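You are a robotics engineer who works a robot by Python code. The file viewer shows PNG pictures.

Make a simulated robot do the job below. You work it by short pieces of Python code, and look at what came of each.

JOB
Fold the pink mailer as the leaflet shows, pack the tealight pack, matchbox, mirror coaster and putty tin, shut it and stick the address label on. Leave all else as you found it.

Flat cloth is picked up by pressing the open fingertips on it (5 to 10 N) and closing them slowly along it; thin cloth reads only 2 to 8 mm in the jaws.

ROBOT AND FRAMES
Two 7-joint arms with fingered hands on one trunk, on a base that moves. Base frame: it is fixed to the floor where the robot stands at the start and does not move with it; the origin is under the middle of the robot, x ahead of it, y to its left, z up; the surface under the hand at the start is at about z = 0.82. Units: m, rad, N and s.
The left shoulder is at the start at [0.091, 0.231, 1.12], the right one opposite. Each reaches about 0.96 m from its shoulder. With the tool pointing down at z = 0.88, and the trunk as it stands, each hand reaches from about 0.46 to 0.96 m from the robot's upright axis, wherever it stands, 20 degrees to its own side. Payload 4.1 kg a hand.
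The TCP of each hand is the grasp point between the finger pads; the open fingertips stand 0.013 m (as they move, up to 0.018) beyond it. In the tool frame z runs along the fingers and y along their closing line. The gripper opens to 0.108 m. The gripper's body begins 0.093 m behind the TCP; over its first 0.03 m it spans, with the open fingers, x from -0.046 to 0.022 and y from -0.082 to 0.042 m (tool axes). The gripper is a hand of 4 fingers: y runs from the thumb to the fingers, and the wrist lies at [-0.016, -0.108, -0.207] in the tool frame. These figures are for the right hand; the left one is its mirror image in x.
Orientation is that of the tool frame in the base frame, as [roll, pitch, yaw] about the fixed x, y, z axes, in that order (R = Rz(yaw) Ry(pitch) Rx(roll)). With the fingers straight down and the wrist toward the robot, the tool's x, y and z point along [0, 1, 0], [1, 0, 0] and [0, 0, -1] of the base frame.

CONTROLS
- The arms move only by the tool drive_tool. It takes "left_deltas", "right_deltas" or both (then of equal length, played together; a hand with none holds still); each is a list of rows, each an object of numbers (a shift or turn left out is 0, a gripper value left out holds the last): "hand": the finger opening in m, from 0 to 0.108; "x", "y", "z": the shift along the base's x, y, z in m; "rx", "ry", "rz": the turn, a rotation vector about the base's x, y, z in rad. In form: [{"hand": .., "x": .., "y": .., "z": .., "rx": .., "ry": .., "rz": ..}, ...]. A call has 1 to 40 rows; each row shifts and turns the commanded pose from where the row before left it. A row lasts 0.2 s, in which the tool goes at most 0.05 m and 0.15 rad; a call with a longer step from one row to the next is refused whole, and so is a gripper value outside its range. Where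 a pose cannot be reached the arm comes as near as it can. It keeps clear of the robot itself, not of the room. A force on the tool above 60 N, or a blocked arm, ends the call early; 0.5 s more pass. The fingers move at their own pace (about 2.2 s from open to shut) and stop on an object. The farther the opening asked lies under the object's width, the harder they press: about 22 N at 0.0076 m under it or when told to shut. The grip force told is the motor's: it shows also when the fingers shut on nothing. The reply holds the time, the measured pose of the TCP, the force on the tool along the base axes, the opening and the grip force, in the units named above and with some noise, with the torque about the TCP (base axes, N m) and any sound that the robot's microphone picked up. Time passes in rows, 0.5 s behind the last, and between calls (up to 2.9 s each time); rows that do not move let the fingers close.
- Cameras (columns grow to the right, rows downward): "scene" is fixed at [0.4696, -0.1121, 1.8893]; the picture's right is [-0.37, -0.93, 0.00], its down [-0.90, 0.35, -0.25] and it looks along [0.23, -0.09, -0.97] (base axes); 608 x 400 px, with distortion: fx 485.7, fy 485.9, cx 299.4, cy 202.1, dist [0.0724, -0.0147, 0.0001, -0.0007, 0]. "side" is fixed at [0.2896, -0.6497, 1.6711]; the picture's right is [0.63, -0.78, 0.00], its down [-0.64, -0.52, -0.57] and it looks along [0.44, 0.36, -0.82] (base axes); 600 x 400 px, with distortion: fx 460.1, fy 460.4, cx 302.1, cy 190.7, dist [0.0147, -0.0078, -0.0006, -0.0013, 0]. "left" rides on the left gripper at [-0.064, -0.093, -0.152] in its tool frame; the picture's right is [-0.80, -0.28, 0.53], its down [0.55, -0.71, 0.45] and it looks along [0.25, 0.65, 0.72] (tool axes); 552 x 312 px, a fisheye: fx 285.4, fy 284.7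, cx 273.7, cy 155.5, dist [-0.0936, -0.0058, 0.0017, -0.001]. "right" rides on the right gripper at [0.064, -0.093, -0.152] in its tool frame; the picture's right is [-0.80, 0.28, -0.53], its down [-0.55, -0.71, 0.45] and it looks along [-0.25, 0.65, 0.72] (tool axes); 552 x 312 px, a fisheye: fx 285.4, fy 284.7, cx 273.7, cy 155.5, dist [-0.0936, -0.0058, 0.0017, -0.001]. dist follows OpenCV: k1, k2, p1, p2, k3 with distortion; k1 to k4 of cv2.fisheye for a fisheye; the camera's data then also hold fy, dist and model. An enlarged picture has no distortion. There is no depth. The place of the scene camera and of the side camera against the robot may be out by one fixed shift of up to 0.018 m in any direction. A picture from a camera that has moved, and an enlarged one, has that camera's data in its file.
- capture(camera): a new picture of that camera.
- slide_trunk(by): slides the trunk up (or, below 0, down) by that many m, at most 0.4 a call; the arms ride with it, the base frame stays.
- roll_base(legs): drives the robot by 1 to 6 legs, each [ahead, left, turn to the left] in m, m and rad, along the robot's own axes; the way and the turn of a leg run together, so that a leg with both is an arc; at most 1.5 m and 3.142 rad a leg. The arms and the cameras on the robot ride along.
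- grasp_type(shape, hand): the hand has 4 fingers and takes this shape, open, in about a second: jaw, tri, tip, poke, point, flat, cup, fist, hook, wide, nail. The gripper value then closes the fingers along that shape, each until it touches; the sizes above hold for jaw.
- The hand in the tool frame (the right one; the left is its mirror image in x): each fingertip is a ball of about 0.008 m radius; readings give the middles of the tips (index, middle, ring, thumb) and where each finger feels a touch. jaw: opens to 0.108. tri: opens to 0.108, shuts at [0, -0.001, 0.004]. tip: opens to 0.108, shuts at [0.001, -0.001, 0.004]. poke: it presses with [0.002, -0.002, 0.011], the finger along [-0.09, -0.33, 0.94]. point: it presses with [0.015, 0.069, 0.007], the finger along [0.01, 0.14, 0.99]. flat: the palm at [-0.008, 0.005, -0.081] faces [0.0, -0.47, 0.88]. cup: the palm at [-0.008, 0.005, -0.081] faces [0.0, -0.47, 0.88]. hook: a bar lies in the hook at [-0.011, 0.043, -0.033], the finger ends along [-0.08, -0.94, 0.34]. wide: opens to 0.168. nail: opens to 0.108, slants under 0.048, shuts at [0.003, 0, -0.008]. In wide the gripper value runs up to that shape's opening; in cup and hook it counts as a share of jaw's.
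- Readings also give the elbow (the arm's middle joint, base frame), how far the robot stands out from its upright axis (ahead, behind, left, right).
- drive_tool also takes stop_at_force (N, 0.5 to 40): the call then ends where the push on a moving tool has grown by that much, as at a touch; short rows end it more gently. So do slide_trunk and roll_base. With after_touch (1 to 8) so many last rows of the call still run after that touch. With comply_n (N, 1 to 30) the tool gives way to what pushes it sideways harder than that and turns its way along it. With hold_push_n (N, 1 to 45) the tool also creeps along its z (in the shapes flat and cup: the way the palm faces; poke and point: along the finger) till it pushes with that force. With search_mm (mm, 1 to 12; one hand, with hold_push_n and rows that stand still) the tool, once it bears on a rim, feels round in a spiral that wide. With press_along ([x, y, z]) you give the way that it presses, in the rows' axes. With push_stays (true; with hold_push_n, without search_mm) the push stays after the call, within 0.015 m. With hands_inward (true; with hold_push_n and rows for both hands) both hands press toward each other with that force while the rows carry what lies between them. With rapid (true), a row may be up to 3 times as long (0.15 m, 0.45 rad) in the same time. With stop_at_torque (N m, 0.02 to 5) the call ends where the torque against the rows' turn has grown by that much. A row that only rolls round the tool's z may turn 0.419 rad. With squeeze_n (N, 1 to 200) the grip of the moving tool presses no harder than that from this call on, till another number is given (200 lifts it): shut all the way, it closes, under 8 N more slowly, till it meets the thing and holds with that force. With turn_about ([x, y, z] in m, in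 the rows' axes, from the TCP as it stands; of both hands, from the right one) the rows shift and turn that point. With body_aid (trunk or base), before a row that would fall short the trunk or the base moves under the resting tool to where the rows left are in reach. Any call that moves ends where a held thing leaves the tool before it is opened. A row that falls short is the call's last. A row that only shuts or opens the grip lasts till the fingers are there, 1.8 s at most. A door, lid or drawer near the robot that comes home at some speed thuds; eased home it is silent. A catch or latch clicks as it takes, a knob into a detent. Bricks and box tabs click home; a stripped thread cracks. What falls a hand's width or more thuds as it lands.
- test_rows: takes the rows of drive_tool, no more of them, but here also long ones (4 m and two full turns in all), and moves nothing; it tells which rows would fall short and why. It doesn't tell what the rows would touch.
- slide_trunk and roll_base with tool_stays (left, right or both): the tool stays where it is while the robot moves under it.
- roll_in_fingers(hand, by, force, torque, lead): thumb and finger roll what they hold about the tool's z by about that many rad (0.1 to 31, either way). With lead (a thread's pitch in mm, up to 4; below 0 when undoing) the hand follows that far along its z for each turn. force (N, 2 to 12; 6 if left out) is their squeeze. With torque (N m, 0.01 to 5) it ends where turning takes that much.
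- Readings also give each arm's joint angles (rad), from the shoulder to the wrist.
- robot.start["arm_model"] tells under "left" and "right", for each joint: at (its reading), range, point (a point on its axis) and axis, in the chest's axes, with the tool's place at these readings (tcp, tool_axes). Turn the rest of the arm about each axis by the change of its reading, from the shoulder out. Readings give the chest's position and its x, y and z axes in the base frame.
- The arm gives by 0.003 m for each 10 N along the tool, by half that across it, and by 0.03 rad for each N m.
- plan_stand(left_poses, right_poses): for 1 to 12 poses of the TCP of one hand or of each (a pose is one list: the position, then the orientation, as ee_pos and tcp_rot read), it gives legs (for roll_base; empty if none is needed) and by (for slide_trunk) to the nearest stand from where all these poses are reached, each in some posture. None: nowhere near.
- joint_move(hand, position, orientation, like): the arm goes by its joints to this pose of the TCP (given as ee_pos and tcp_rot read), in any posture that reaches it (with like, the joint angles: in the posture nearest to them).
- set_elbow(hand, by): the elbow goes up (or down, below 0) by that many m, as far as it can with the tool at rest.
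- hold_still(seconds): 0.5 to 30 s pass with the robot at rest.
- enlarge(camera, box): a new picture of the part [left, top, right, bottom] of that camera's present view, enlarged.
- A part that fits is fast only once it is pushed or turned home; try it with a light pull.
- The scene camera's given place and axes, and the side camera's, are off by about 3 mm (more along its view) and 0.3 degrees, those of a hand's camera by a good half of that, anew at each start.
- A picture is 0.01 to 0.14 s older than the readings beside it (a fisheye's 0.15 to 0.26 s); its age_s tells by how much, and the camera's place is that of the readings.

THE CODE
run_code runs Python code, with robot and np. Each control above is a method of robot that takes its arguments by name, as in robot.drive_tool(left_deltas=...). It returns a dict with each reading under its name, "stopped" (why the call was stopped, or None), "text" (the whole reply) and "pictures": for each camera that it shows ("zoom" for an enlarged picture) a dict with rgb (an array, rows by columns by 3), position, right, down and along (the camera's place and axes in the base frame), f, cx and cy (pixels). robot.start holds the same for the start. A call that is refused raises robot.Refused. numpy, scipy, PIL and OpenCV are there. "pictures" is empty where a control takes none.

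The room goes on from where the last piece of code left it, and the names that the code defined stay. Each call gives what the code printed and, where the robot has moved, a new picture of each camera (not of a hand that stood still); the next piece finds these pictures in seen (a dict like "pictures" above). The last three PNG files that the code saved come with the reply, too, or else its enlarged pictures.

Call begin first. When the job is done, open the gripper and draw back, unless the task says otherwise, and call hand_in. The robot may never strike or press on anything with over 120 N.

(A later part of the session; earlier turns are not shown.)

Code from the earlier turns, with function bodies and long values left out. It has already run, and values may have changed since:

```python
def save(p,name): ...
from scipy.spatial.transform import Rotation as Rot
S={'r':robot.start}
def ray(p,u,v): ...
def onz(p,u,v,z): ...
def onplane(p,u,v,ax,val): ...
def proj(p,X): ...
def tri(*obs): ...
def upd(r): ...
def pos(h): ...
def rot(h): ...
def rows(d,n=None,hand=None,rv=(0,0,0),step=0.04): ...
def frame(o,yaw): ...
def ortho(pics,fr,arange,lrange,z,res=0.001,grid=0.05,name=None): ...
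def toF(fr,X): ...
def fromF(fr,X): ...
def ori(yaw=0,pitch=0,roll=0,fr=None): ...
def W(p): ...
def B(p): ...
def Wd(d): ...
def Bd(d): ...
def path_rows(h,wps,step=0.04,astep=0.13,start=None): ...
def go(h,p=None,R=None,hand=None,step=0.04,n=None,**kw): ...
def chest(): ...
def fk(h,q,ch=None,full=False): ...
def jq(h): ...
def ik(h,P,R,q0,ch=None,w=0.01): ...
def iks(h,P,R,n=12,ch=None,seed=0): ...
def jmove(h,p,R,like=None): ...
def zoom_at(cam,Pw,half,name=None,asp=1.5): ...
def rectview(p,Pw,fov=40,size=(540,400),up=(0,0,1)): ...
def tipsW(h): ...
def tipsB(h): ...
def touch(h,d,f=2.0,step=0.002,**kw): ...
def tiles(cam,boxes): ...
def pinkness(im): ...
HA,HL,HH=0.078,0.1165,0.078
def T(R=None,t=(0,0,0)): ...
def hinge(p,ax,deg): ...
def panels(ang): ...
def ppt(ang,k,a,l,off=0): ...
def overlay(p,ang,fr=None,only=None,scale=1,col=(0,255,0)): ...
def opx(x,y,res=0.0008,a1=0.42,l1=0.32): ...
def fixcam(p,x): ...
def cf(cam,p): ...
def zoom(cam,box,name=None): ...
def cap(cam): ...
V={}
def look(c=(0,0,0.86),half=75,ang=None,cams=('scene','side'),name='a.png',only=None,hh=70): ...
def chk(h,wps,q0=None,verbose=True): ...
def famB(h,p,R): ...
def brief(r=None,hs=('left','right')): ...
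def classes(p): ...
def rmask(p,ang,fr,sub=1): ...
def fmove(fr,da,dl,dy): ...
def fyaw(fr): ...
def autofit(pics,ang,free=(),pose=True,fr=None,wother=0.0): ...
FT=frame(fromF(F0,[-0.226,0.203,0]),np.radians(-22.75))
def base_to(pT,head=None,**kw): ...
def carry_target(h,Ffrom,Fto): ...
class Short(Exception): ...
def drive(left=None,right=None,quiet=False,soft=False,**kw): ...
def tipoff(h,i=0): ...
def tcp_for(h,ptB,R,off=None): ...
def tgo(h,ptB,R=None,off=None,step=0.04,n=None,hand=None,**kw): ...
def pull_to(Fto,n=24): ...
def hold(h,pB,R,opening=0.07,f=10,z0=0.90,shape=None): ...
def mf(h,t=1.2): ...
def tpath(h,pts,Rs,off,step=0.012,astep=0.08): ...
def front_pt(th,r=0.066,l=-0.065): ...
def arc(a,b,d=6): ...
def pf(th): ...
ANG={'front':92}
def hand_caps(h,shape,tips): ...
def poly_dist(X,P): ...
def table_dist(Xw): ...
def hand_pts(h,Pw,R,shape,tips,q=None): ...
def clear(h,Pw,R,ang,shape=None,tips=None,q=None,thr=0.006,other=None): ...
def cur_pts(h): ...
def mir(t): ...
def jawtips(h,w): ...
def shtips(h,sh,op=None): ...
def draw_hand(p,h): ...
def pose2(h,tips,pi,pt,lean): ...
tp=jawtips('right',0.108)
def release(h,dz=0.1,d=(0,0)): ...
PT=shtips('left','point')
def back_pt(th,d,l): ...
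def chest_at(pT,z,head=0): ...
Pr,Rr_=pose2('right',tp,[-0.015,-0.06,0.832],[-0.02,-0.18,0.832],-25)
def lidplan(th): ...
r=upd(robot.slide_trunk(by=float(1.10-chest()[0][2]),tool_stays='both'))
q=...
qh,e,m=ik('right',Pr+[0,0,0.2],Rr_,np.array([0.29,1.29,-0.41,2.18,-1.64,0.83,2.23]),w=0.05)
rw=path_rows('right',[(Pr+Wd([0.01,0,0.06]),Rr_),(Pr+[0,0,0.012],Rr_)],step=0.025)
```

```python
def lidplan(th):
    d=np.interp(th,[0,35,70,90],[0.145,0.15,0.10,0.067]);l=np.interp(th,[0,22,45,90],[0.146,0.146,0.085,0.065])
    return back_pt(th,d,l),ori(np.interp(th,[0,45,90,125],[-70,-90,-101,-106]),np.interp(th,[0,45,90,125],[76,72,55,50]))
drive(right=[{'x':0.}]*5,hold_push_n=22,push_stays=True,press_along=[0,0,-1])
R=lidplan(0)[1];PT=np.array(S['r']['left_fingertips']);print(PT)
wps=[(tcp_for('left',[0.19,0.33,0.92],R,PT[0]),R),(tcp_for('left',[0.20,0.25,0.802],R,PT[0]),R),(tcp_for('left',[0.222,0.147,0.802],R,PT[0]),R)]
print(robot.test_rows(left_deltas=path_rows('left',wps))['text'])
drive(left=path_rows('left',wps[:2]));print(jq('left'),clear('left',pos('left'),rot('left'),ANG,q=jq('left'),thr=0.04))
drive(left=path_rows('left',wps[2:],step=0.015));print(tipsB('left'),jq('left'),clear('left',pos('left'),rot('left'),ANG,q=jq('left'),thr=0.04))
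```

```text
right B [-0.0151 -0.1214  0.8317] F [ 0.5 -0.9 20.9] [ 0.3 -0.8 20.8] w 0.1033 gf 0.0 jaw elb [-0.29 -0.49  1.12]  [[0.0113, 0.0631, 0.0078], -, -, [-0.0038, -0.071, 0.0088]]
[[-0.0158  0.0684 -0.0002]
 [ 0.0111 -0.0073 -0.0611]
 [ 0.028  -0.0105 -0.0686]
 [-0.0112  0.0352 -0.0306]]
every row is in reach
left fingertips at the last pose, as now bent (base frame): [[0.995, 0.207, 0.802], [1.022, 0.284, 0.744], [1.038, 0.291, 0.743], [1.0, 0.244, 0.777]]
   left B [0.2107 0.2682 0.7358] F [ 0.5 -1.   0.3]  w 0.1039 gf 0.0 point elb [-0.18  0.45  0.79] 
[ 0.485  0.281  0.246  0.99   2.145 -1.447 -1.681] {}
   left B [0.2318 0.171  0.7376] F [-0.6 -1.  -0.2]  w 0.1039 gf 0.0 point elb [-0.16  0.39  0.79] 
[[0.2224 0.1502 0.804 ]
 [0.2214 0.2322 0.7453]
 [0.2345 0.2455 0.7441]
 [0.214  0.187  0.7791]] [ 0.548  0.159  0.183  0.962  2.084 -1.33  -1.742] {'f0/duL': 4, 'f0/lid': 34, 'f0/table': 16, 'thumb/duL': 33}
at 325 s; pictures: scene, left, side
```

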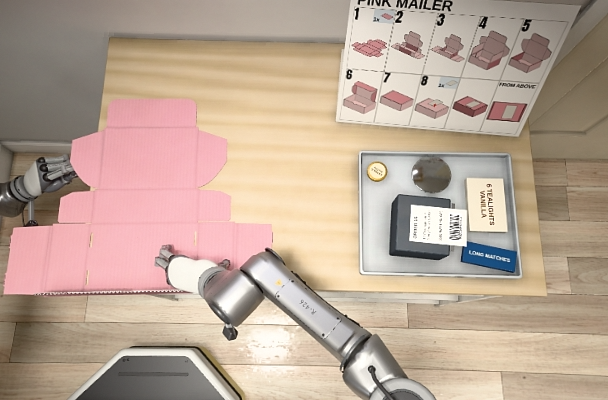

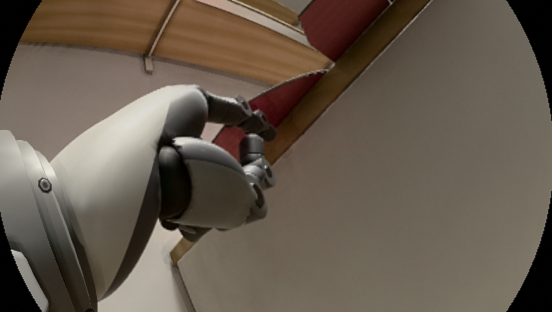

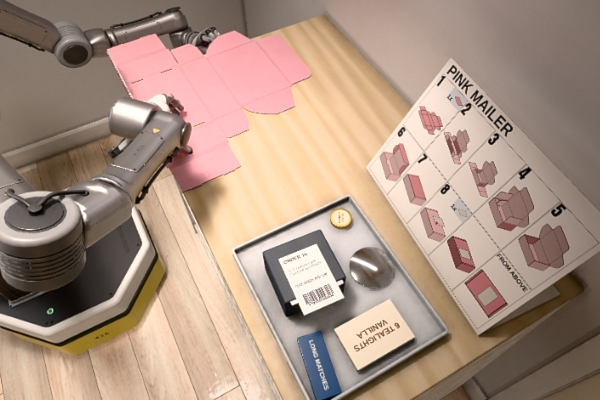

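```python
def guarded(h,rw,f=12,**kw):
    r=drive(**{h:rw},quiet=True,stop_at_force=f,**kw)
    if r['stopped']: raise Short(r['stopped'])
    return r
def lidarc(a,b,d=4):
    pl=[lidplan(t) for t in arc(a,b,d)]
    guarded('left',tpath('left',[p for p,_ in pl],[R for _,R in pl],PT[0],step=0.012))
    print(b,mf('left',0.8),tipsB('left')[0],pl[-1][0],B(pos('right')),B(S['r']['left_elbow']).round(2))
lidarc(-2,12);lidarc(12,24);lidarc(24,45)
look((0.1,0,0.88),half=110,ang={'front':88,'back':45})
```

```text
12 [-0.25 -0.11 -1.6 ] [0.2246 0.1446 0.839 ] [0.2238 0.146  0.8407] [-0.0161 -0.1222  0.8314] [-0.14  0.4   0.8 ]
24 [ 0.58  1.25 -1.69] [0.2178 0.1408 0.8702] [0.2181 0.1407 0.8713] [-0.0161 -0.1228  0.8315] [-0.13  0.41  0.82]
45 [ 2.19  0.14 -0.72] [0.183  0.0848 0.91  ] [0.1817 0.085  0.9092] [-0.0162 -0.1229  0.8315] [-0.13  0.39  0.82]
at 335 s; pictures: scene, left, side, a.png
```

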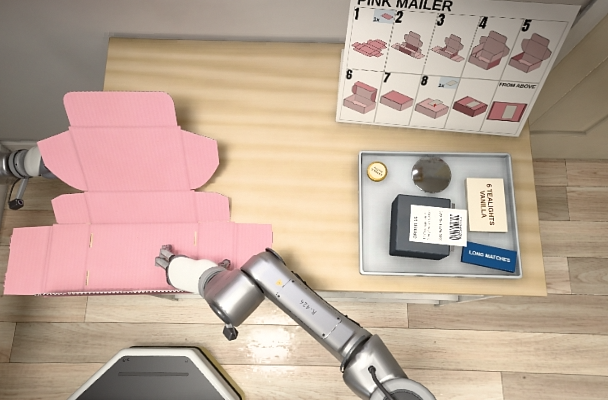

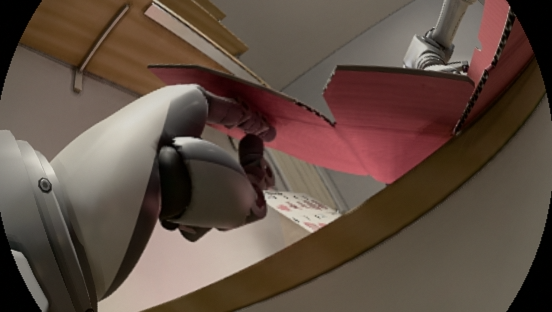

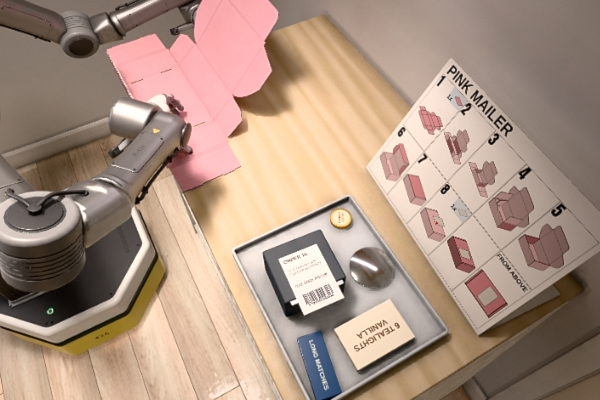

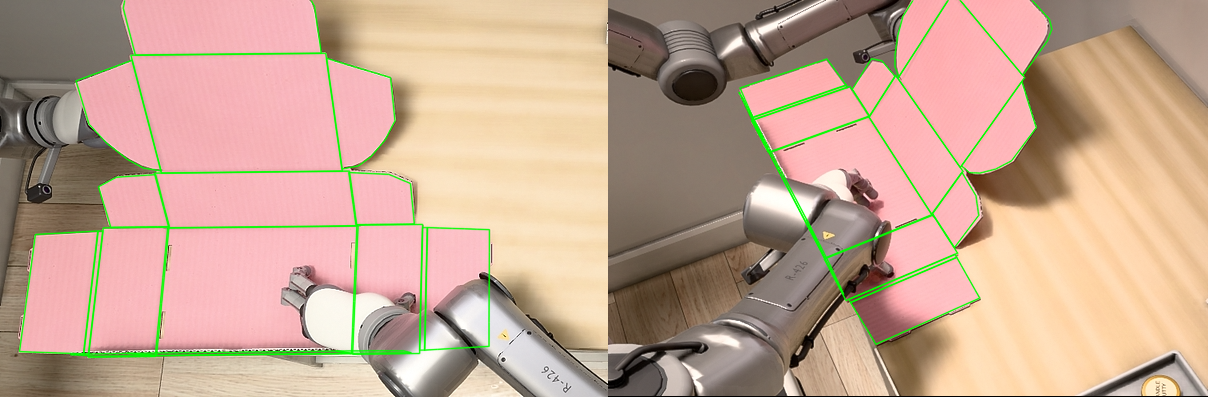

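```python
def lidplan(th):
    d=np.interp(th,[0,35,70,90],[0.145,0.15,0.10,0.068]);l=np.interp(th,[0,22,45,90],[0.146,0.146,0.085,0.06])
    return back_pt(th,d,l),ori(np.interp(th,[0,45,90,125],[-70,-90,-101,-108]),np.interp(th,[0,45,90,125],[76,72,50,47]))
lidarc(45,70);lidarc(70,90);lidarc(90,110)
look((0.03,0,0.9),half=100,ang={'front':88,'back':110})
```

```text
70 [3.13 0.56 0.29] [0.1237 0.0709 0.9107] [0.1225 0.0711 0.9112] [-0.0162 -0.1229  0.8314] [-0.15  0.43  0.81]
90 [3.37 0.15 0.97] [0.088  0.0601 0.8884] [0.089 0.06  0.889] [-0.0164 -0.123   0.8313] [-0.14  0.45  0.81]
110 [2.92 0.07 0.19] [0.0659 0.0612 0.8863] [0.0651 0.06   0.8887] [-0.0163 -0.1228  0.8314] [-0.14  0.45  0.82]
at 343 s; pictures: scene, left, side, a.png
```

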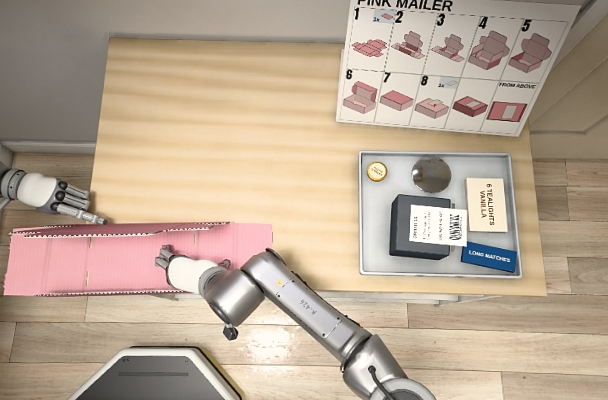

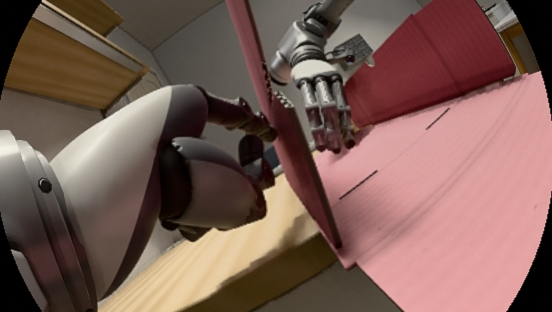

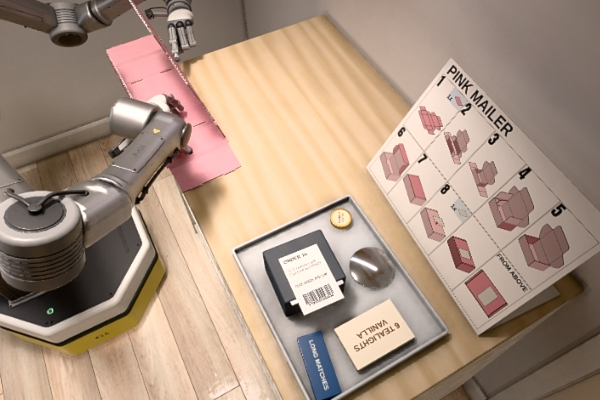

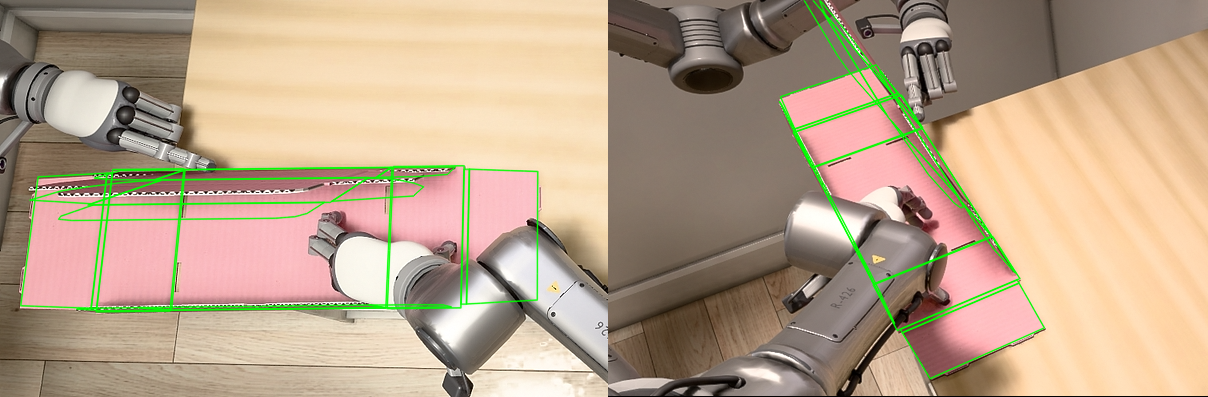

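```python
lidarc(110,118);lidarc(118,125)
look((0.03,0,0.9),half=100,ang={'front':88,'back':121})
lidarc(125,75)
look((0.03,0,0.9),half=100,ang={'front':88,'back':88},name='b.png')
```

```text
118 [ 3.22 -0.48  0.24] [0.0552 0.0607 0.8862] [0.0558 0.06   0.8862] [-0.0163 -0.1229  0.8314] [-0.14  0.45  0.82]
125 [2.48 0.74 0.73] [0.05   0.0587 0.8828] [0.048 0.06  0.883] [-0.0163 -0.1228  0.8313] [-0.14  0.45  0.82]
75 [-0.36  0.45 -0.12] [0.1116 0.0695 0.9052] [0.1124 0.0683 0.907 ] [-0.0162 -0.1229  0.8314] [-0.15  0.44  0.81]
at 351 s; pictures: scene, left, side, a.png, b.png
```

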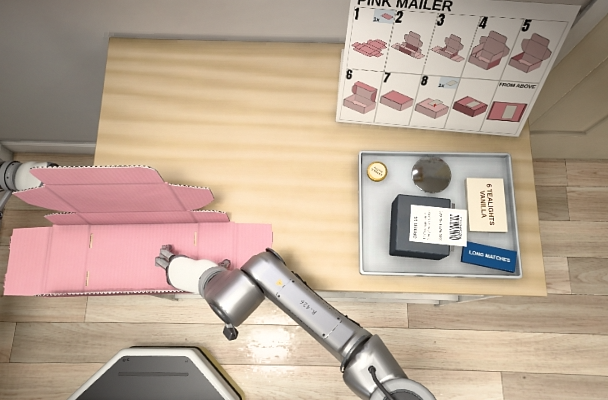

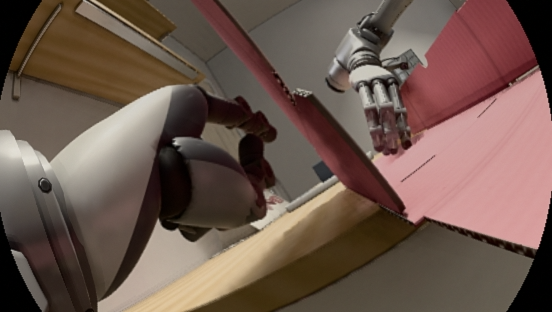

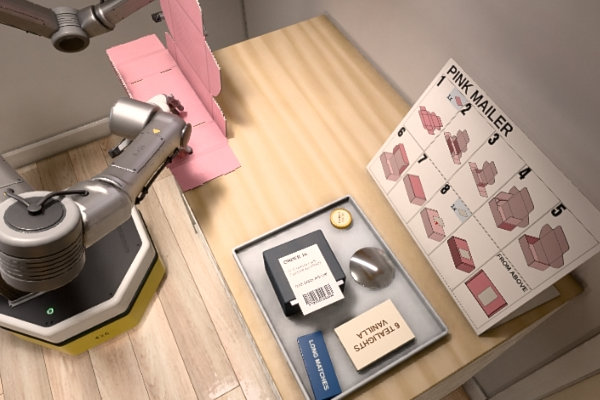

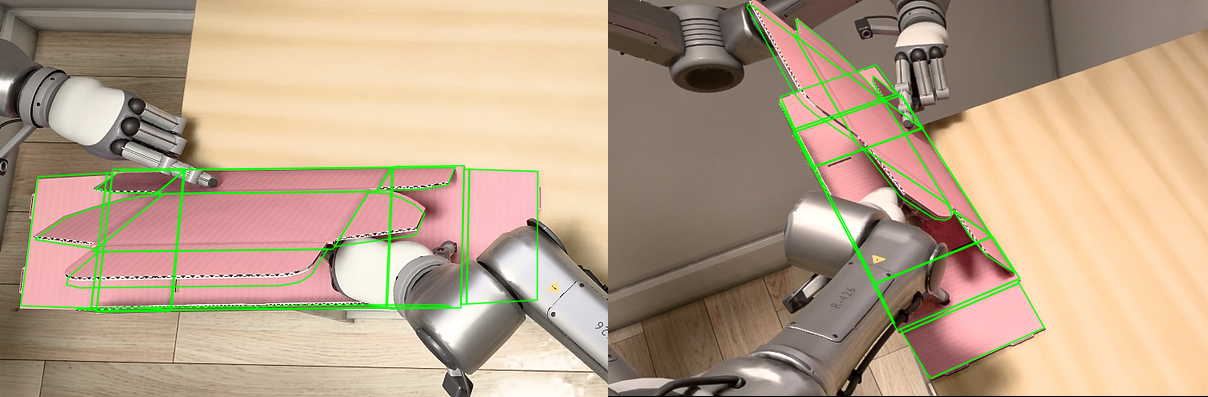

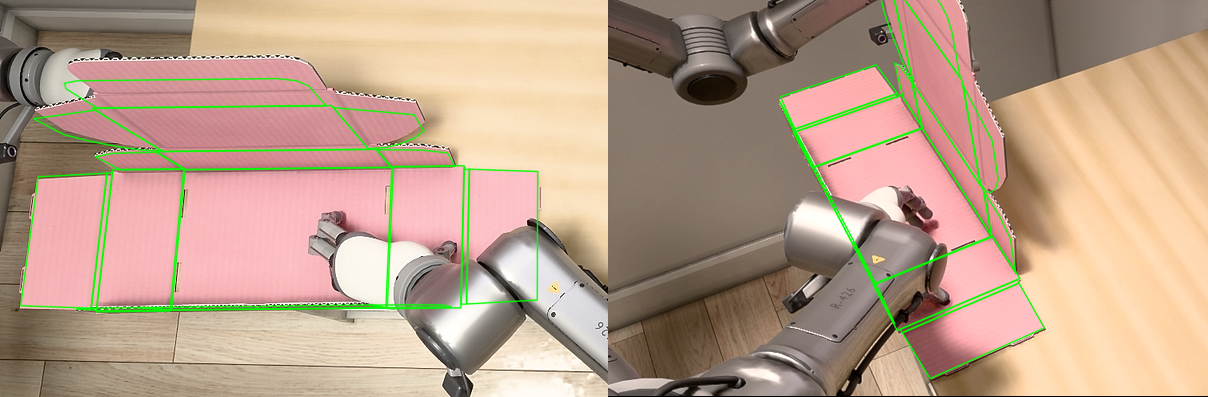

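```python
lidarc(75,120);lidarc(120,128.5)
lidarc(128.5,75)
drive(left=rows(Wd([0.02,0.2,0.03]),step=0.03))
look((0.03,0,0.9),half=100)
ANG={'front':86,'back':87}
F,ANG=autofit([V['scene'],V['side']],ANG,free=['back']);print(toF(FT,F[0]),fyaw(F)-fyaw(FT))
look((0.03,0,0.9),half=100,ang=ANG)
```

```text
120 [2.15 0.23 0.09] [0.0567 0.0599 0.8854] [0.0535 0.06   0.8854] [-0.0153 -0.1233  0.8317] [-0.14  0.45  0.82]
128.5 [ 2.62 -0.17  0.1 ] [0.045  0.059  0.8805] [0.0443 0.06   0.8811] [-0.0154 -0.1232  0.8316] [-0.15  0.45  0.82]
75 [-0.22 -0.06 -0.12] [0.1128 0.0694 0.9051] [0.1124 0.0683 0.907 ] [-0.0154 -0.1233  0.8316] [-0.14  0.44  0.81]
   left B [0.1529 0.3036 0.8795] F [ 0.9 -0.9  0.7]  w 0.0001 gf 0.0 point elb [-0.14  0.53  0.86] 
fit: shift [-0.0005  0.    ] dyaw 0.3 {'back': np.float64(93.0)}
[ 0.0605 -0.1321  0.    ] 2.274999999999995
at 363 s; pictures: scene, left, side, a.png
```

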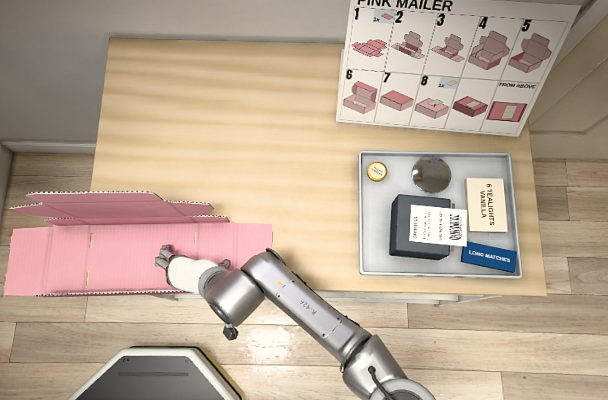

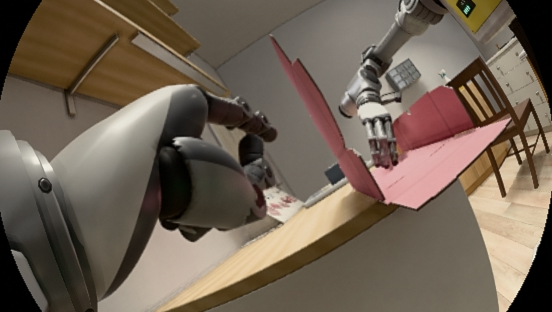

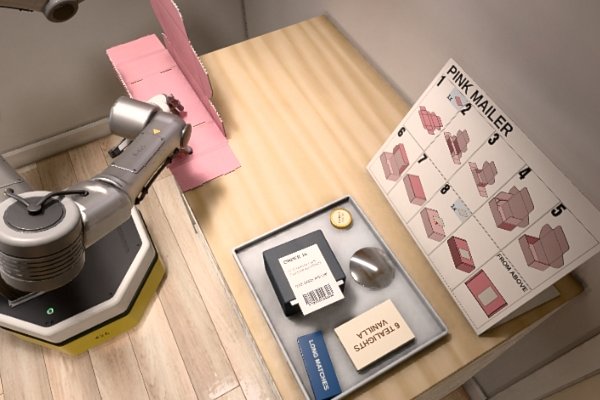

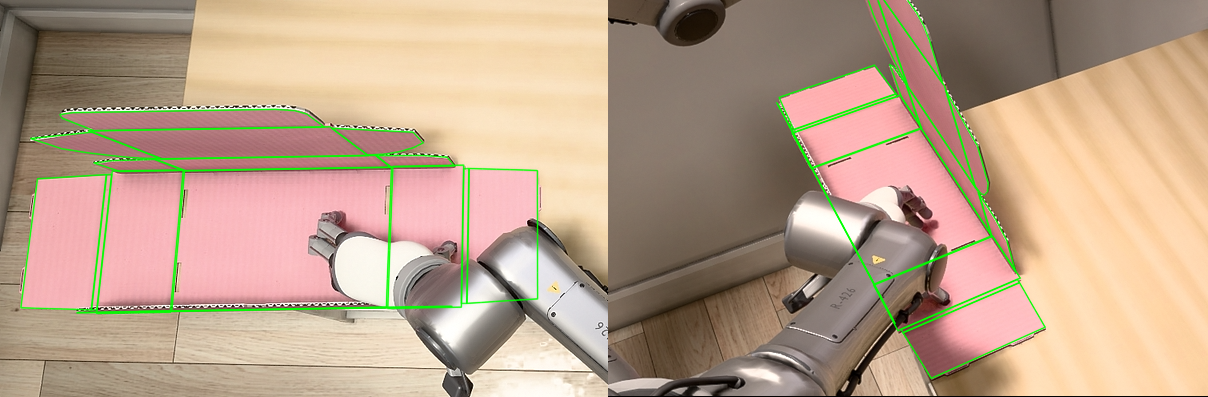

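```python
ANG={'front':90,'back':91}
PT=np.array(S['r']['left_fingertips']);print(PT)
def ear_pose(ear,th,zz=0.04,r=0.058,pitch=35):
    s=1 if ear[-1]=='L' else -1;fb=1 if ear[0]=='b' else -1
    a={'front':90,'back':90,ear:th}
    p=ppt(a,ear,fb*(HA+zz),s*(0.1155+r),-0.0105)
    yw=np.interp(th,[0,60,125],[100,85,68]) if fb==1 else np.interp(th,[0,60,125],[75,80,85])
    return p,ori(-s*yw,pitch)
oth=cur_pts('right')
for ear,done in(('beL',{}),('feL',{'beL':88})):
    q=jq('left')
    for th in(-8,0,30,60,90,125):
        p,R=ear_pose(ear,th);Pw=tcp_for('left',p,R,PT[0]);q,e,m=ik('left',Pw,R,q,w=0.05)
        print(ear,th,q.round(2),'%.3f %.2f'%(e,m),clear('left',Pw,R,{**ANG,**done,ear:max(th,0)},'point',PT,q=q,other=oth,thr=0.01))
```

```text
[[-0.0148  0.0677 -0.0001]
 [ 0.0111 -0.0073 -0.0611]
 [ 0.028  -0.0105 -0.0686]
 [-0.0112  0.0352 -0.0306]]
beL -8 [ 0.63  0.7  -0.37  1.63  2.03 -1.34 -1.08] 0.000 0.67 {'f0/beL': 8}
beL 0 [ 0.62  0.71 -0.36  1.66  2.03 -1.33 -1.07] 0.000 0.68 {'f0/beL': 0}
beL 30 [ 0.46  0.74 -0.31  1.91  1.91 -1.18 -0.91] 0.000 0.60 {'f0/beL': 0}
beL 60 [ 0.34  0.77 -0.33  2.13  1.73 -0.99 -0.72] 0.000 0.38 {'f0/beL': 0}
beL 90 [ 0.27  0.74 -0.4   2.29  1.41 -0.87 -0.46] 0.001 0.22 {'f0/beL': 0}
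beL 125 [ 0.76  1.1  -1.34  2.15 -0.41 -0.12  1.44] 0.001 0.36 {'f0/beL': -1}
feL -8 [-0.11  0.49 -0.01  2.51  1.51 -1.25 -0.61] 0.196 0.00 {'f0/feL': 7}
feL 0 [-0.1   0.49 -0.01  2.51  1.49 -1.25 -0.6 ] 0.151 0.00 {'f0/feL': 0}
feL 30 [ 0.02  0.81 -0.24  2.48  1.49 -0.9  -0.53] 0.002 0.03 {'f0/feL': -1}
feL 60 [ 0.14  0.79 -0.3   2.39  1.52 -0.91 -0.55] 0.002 0.12 {'f0/feL': -1}
feL 90 [ 0.23  0.76 -0.38  2.34  1.5  -0.92 -0.53] 0.001 0.17 {'f0/feL': 0}
feL 125 [ 0.3   0.71 -0.47  2.32  1.45 -0.91 -0.5 ] 0.001 0.19 {'f0/feL': -1}
at 363 s; pictures: none, as the robot has not moved
```

```python
release('right',0.03,(0.005,0))
go('right',[-0.015,-0.10,0.99],ori(90,0,-10),step=0.025)
go('right',[-0.03,-0.25,1.03],ori(80))
drive(left=rows(Wd([0,0.05,0.1]),step=0.03),quiet=True)
base_to((-0.57,-0.13))
r=upd(robot.slide_trunk(by=0.07));print(chest()[0])
look((0.03,0,0.9),half=100)
F,ANG=autofit([V['scene'],V['side']],{'front':92,'back':92},free=['back']);print(toF(FT,F[0]),fyaw(F)-fyaw(FT))
look((0.03,0,0.88),half=75,ang=ANG)
```

```text
right B [-0.0161 -0.1008  0.9904] F [0.5 0.5 0.1]  w 0.1045 gf 0.1 jaw elb [-0.25 -0.47  1.17] 
   right B [-0.0288 -0.2505  1.0296] F [-0.4  0.2 -0.6]  w 0.1045 gf 0.1 jaw elb [-0.34 -0.49  1.21] 
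   left B [0.0015 0.2601 0.9782] F [0.2 0.3 0.2]  w 0.0001 gf 0.1 point elb [-0.28  0.47  0.9 ] 
   right B [-0.1795 -0.342   1.0297] F [-0.1 -0.5 -0.5]  w 0.1045 gf 0.1 jaw elb [-0.49 -0.58  1.21] 
base in table frame [-0.5626 -0.1274  0.    ] 0.3473502103848105
[0.1633 0.3931 1.1668]
fit: shift [-0.0005 -0.    ] dyaw 0.0 {'back': np.float64(92.8)}
[ 0.06   -0.1321  0.    ] 2.274999999999995
at 374 s; pictures: scene, right, left, side, a.png
```

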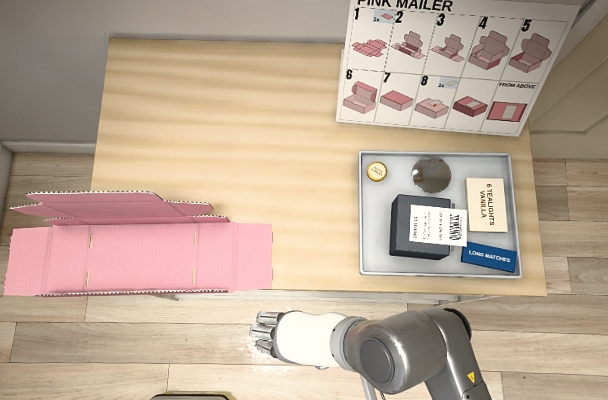

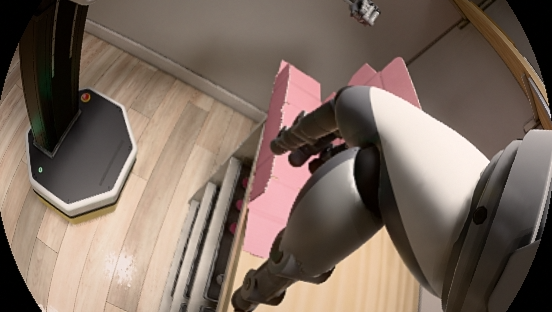

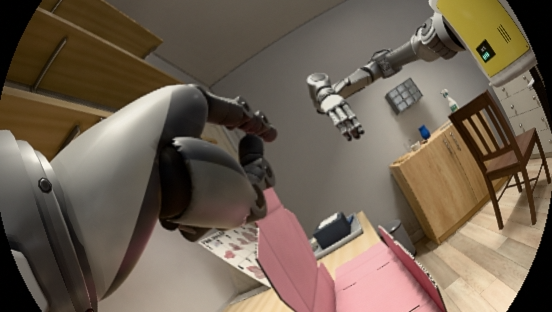

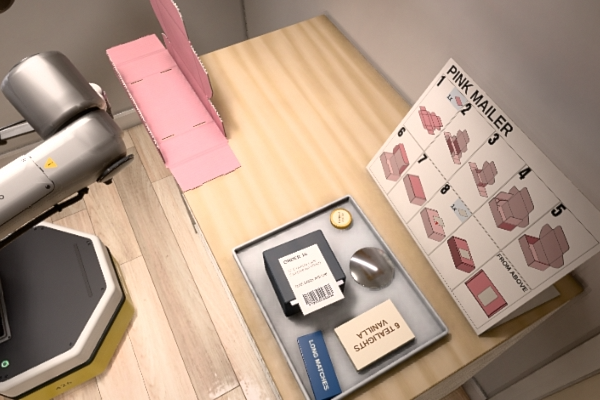

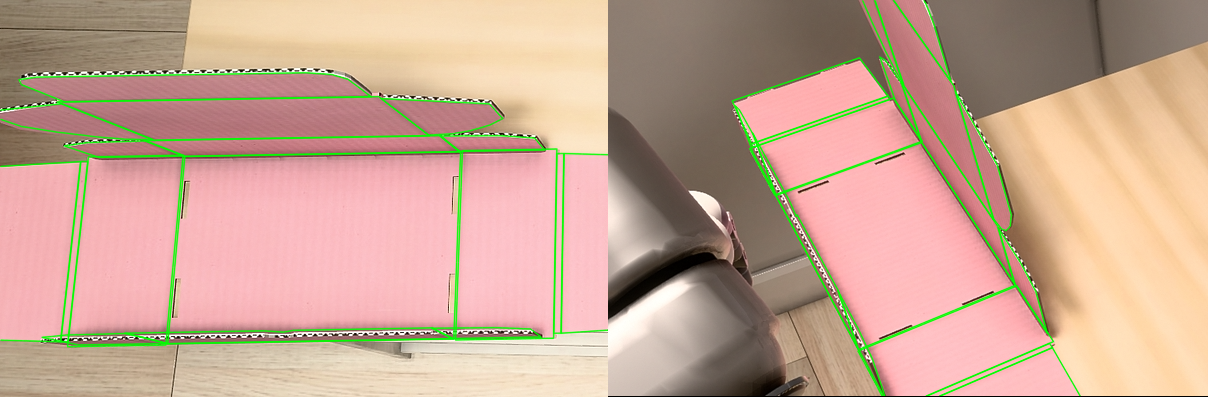

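```python
F=fmove(F,0.0005,0,-0.3)
ANG={'front':91,'back':92}
R=ori(90,0,-5)
print(clear('right',W([-0.012,-0.04,0.834]),R,ANG,'jaw',jawtips('right',0.08),thr=0.02))
hold('right',(-0.012,-0.04),R,0.08,20,0.99)
def inpt(wall,th,d=0.066,l=0.08): return ppt({wall:th},wall,(1 if wall=='back' else -1)*(HA+d),l,0.0105)
oth=cur_pts('right');q=jq('left')
for wall,yw in(('back',-55),('front',-85)):
  for th in(100,90,70,54):
    p=inpt(wall,th);R=ori(yw,30);Pw=tcp_for('left',p,R,PT[0]);q,e,m=ik('left',Pw,R,q,w=0.05)
    print(wall,th,q.round(2),'%.3f %.2f'%(e,m),clear('left',Pw,R,{**ANG,wall:min(th,91)},'point',PT,q=q,other=oth,thr=0.01))
```

```text
{'f0/base': -3, 'f0/table': 0, 'f1/base': -1, 'f1/table': 1, 'f2/base': 4, 'f2/table': 7, 'thumb/base': 0, 'thumb/table': 3}
STOPPED: stopped in row 8 (right hand): the force on the tool changed by as much as was asked; the commanded pose now l
   right B [-0.0129 -0.0412  0.8359] F [0.2 0.1 0.8]  w 0.0813 gf 0.1 jaw elb [-0.22 -0.41  1.08]  [[0.0132, 0.0512, 0.0123], -, -, -]
   right B [-0.0121 -0.0408  0.8363] F [-1.1 -2.8 19.2] [-1.1 -2.2 16.6] w 0.0756 gf 0.5 jaw elb [-0.23 -0.41  1.08]  [[0.0128, 0.0499, 0.0115], -, -, [-0.002, -0.0523, 0.0117]]
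back 100 [ 0.52  0.83 -0.68  1.93  1.08 -0.55 -0.1 ] 0.000 0.59 {'f0/back': 10, 'f2/beL': 2}
back 90 [ 0.63  0.92 -0.86  1.89  1.07 -0.41  0.  ] 0.000 0.62 {'f0/back': 0, 'f0/lid': 3, 'f1/beL': 6, 'f1/duL': 9, 'f2/beL': -6, 'f2/duL': 3, 'palm/duL': 9}
back 70 [ 0.58  0.79 -0.66  1.81  1.19 -0.57 -0.21] 0.000 0.70 {'f0/back': -1, 'f0/lid': 5, 'f1/beL': 10, 'f2/beL': -2, 'f2/duL': 6}
back 54 [ 0.59  0.73 -0.61  1.74  1.24 -0.62 -0.31] 0.000 0.77 {'f0/back': -1, 'f0/lid': 5, 'f2/beL': 1, 'f2/duL': 8}
front 100 [ 0.46  0.75 -0.38  1.87  1.77 -1.08 -0.87] 0.000 0.65 {'f0/front': 9, 'thumb0/feL': -4, 'thumb/feL': 4}
front 90 [ 0.44  0.76 -0.38  1.91  1.76 -1.07 -0.85] 0.000 0.60 {'f0/front': -1, 'thumb0/feL': -14, 'thumb/front': 1, 'thumb/feL': -6}
front 70 [ 0.39  0.79 -0.38  1.99  1.75 -1.04 -0.82] 0.000 0.52 {'f0/front': -1, 'thumb0/feL': -13, 'thumb/front': 4, 'thumb/feL': -5}
front 54 [ 0.35  0.8  -0.39  2.04  1.73 -1.02 -0.81] 0.000 0.47 {'f0/front': 0, 'thumb0/feL': -12, 'thumb/front': 7, 'thumb/feL': -3}
at 383 s; pictures: scene, right, side
```

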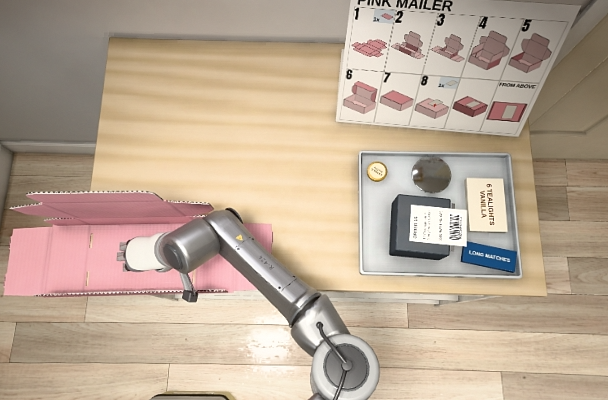

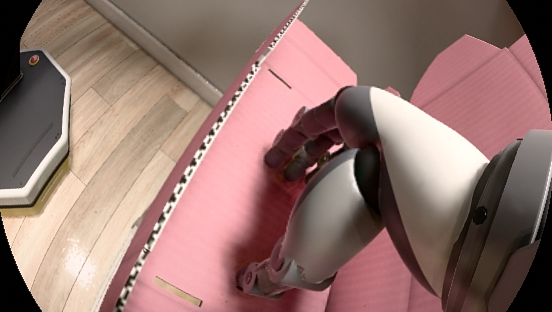

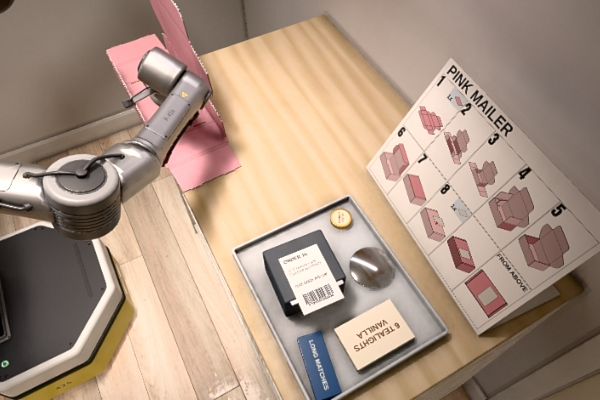

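```python
def safe_path(h,pts,Rs,off,ang,ignore=(),step=0.03,thr=0.004,**kw):
    """check a free-air path with the clearance model, then drive it"""
    o='left' if h=='right' else 'right';oth=cur_pts(o);P0,R0_=pos(h),rot(h);q=jq(h);bad={}
    for p,R in zip(pts,Rs):
        P1=tcp_for(h,p,R,off);rv=(R*R0_.inv()).as_rotvec();n=max(2,int(np.linalg.norm(P1-P0)/0.015),int(np.linalg.norm(rv)/0.08))
        for t in np.linspace(0,1,n+1)[1:]:
            for k,v in clear(h,P0+(P1-P0)*t,Rot.from_rotvec(rv*t)*R0_,ang,other=oth,thr=thr).items():
                if not any(i in k for i in ignore): bad[k]=min(bad.get(k,99),v)
        P0,R0_=P1,R
    if bad: print('NOT CLEAR',bad);raise Short('not clear')
    rw=tpath(h,pts,Rs,off,step=step,astep=0.13)
    for i in range(0,1):
        t=robot.test_rows(**{h+'_deltas':rw[:40]})['text']
        if 'every row is in reach' not in t: print(t);raise Short('reach')
    return drive(**{h:rw},**kw)
R=ori(-42,30)
safe_path('left',[[0.0,0.2,1.02],[0.03,0.1,0.96],inpt('back',105)],[R,R,R],PT[0],ANG)
def push_wall(wall,a,b,R,h='left',l=0.08):
    ths=arc(a,b,5);guarded(h,tpath(h,[inpt(wall,t,l=l) for t in ths],[R]*len(ths),PT[0]));print(wall,b,mf(h,0.8),tipsB(h)[0],inpt(wall,b,l=l))
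for a,b in((105,85),(85,72),(72,60)): push_wall('back',a,b,R)
look((0.05,0,0.9),half=100,ang={'front':91,'back':60})
push_wall('back',60,100,R)
look((0.05,0,0.9),half=100,ang={'front':91,'back':88},name='b.png')
```

```text
left B [0.0188 0.129  0.8493] F [-0.4  0.7 -0.4]  w 0.0001 gf 0.1 point elb [-0.4   0.43  0.85] 
back 85 [-0.32 -0.13  0.03] [0.0744 0.0795 0.8867] [0.0733 0.08   0.8877]
back 72 [-0.7   0.18  0.36] [0.089  0.0817 0.8864] [0.0884 0.08   0.887 ]
back 60 [-0.97 -0.22  0.43] [0.1006 0.0776 0.8854] [0.1019 0.08   0.8834]
back 100 [-0.29 -0.15 -0.15] [0.0585 0.0814 0.882 ] [0.0562 0.08   0.8842]
at 397 s; pictures: scene, right, left, side, a.png, b.png
```

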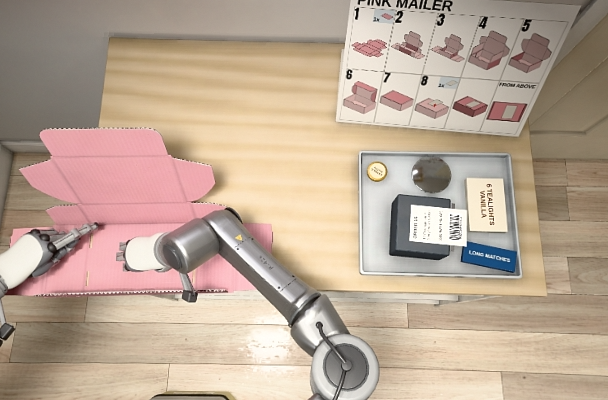

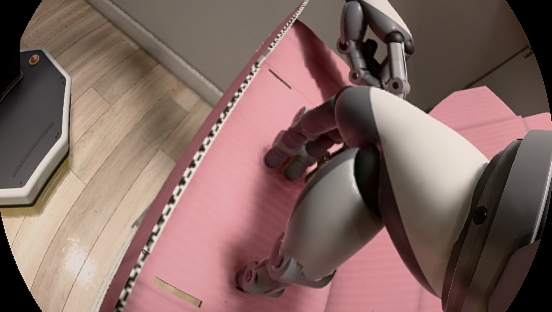

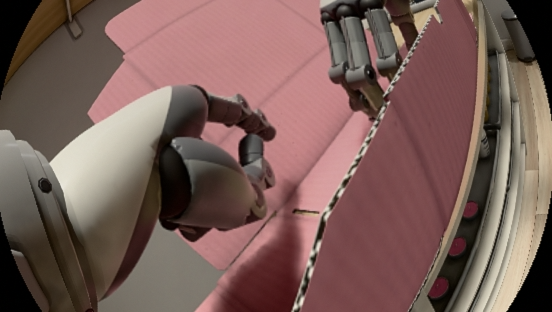

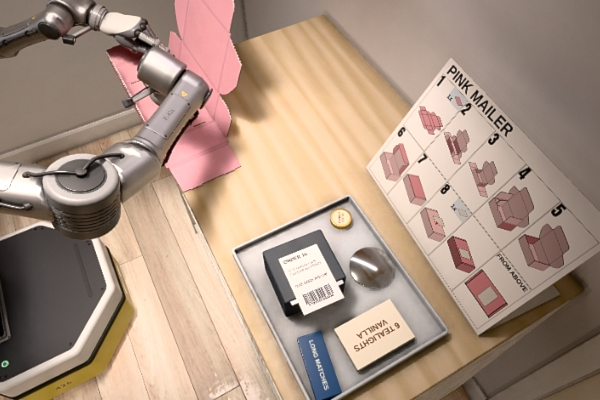

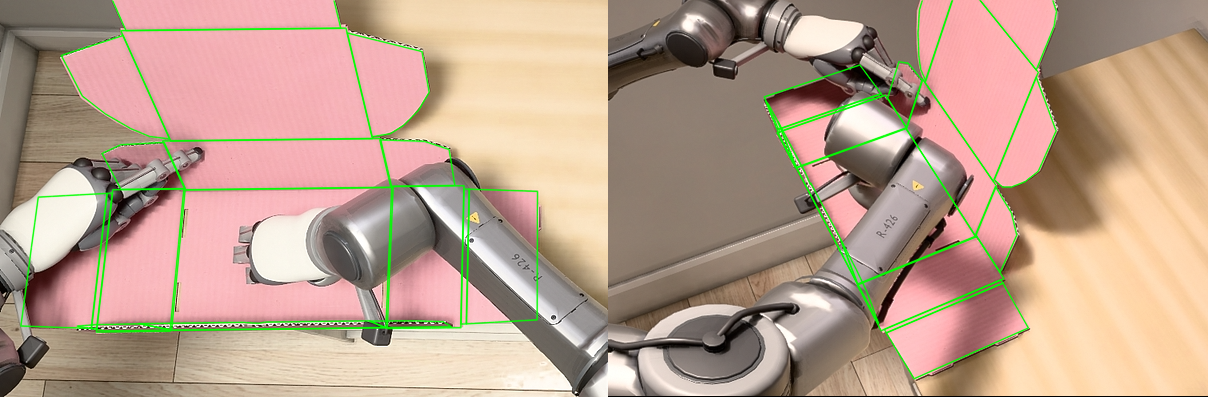

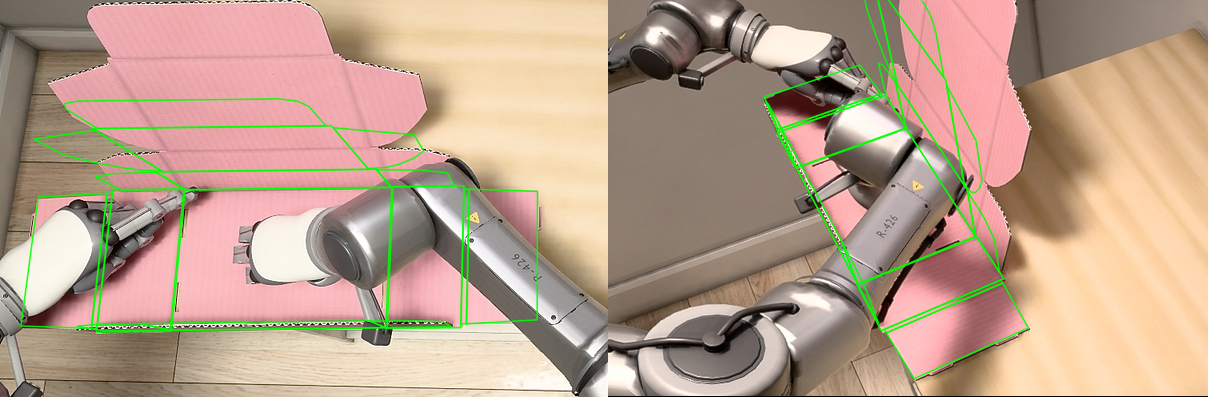

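```python
look((0.05,0,0.9),half=110)
_,ANG=autofit([V['scene'],V['side']],{'front':91,'back':70},free=['back','lid'],pose=False)
safe_path('left',[[0.03,0.11,0.96],[0.03,0.30,0.98]],[R,R],PT[0],ANG,quiet=True)
release('right',0.025)
Pr,Rr_=pose2('right',tp,[-0.010,-0.06,0.832],[-0.016,-0.18,0.832],-24)
drive(right=path_rows('right',[(W([0.0,-0.1,0.875]),ori(90,0,-10),0.108),(Pr+[0,0,0.012],Rr_)],step=0.02))
touch('right',[0,0,-0.02],2.0,step=0.001)
drive(right=[{'x':0.}]*8,hold_push_n=20,push_stays=True,press_along=[0,0,-1]);print(tipsB('right'),jq('right'))
q=jq('left')
for th in(60,70,90,110,125):
    p,R=lidplan(th);Pw=tcp_for('left',p,R,PT[0]);q,e,m=ik('left',Pw,R,q,w=0.05)
    print(th,q.round(2),'%.3f %.2f'%(e,m),B(fk('left',q,None,True)[2][3]).round(2),clear('left',Pw,R,{'front':92,'back':max(th,70)},'point',PT,q=q))
```

```text
fit: shift [0. 0.] dyaw 0.0 {'back': np.float64(70.0), 'lid': np.float64(0.0)}
   right B [-0.0106 -0.1241  0.8467] F [ 0.2 -0.3 -0.4]  w 0.1042 gf 0.0 jaw elb [-0.29 -0.5   1.1 ] 
STOPPED: stopped in row 17 (right hand): the force on the tool changed by as much as was asked; the commanded pose now 
   right B [-0.0116 -0.1236  0.8339] F [-0.6  0.5  1.3]  w 0.1043 gf 0.0 jaw elb [-0.29 -0.49  1.1 ]  [[0.0108, 0.0603, 0.0095], -, -, -]
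   right B [-0.0101 -0.1229  0.8319] F [-1.1  0.1 18.7] [-1.2  0.4 17. ] w 0.1026 gf 0.1 jaw elb [-0.29 -0.49  1.09]  [[0.0115, 0.0631, 0.0082], -, -, [-0.0036, -0.0706, 0.0083]]
[[-0.007  -0.0595  0.8291]
 [ 0.0089 -0.064   0.835 ]
 [ 0.0237 -0.0661  0.8459]
 [-0.0111 -0.1848  0.8318]] [ 0.99   1.038 -1.215  1.702 -1.651  0.548  2.321]
60 [ 1.05  0.26  0.46  0.37  1.56 -1.64 -1.72] 0.459 0.33 [-0.18  0.3   1.02] {}
70 [ 1.06  0.27  0.38  0.37  1.57 -1.69 -1.71] 0.344 0.32 [-0.18  0.3   1.02] {'f0/lid': -2, 'f0/duL': -2}
90 [ 1.08  0.27  0.19  0.37  1.58 -1.73 -1.71] 0.212 0.27 [-0.18  0.29  1.03] {'f0/back': 0, 'f0/lid': 3}
110 [ 1.09  0.27  0.14  0.37  1.59 -1.8  -1.72] 0.154 0.21 [-0.17  0.29  1.03] {'f0/back': 0, 'f0/lid': 4}
125 [ 1.09  0.27  0.1   0.37  1.6  -1.84 -1.73] 0.127 0.17 [-0.17  0.29  1.03] {'f0/back': 0, 'f0/lid': 4, 'thumb0/beL': 2}
at 410 s; pictures: scene, right, left, side, a.png
```

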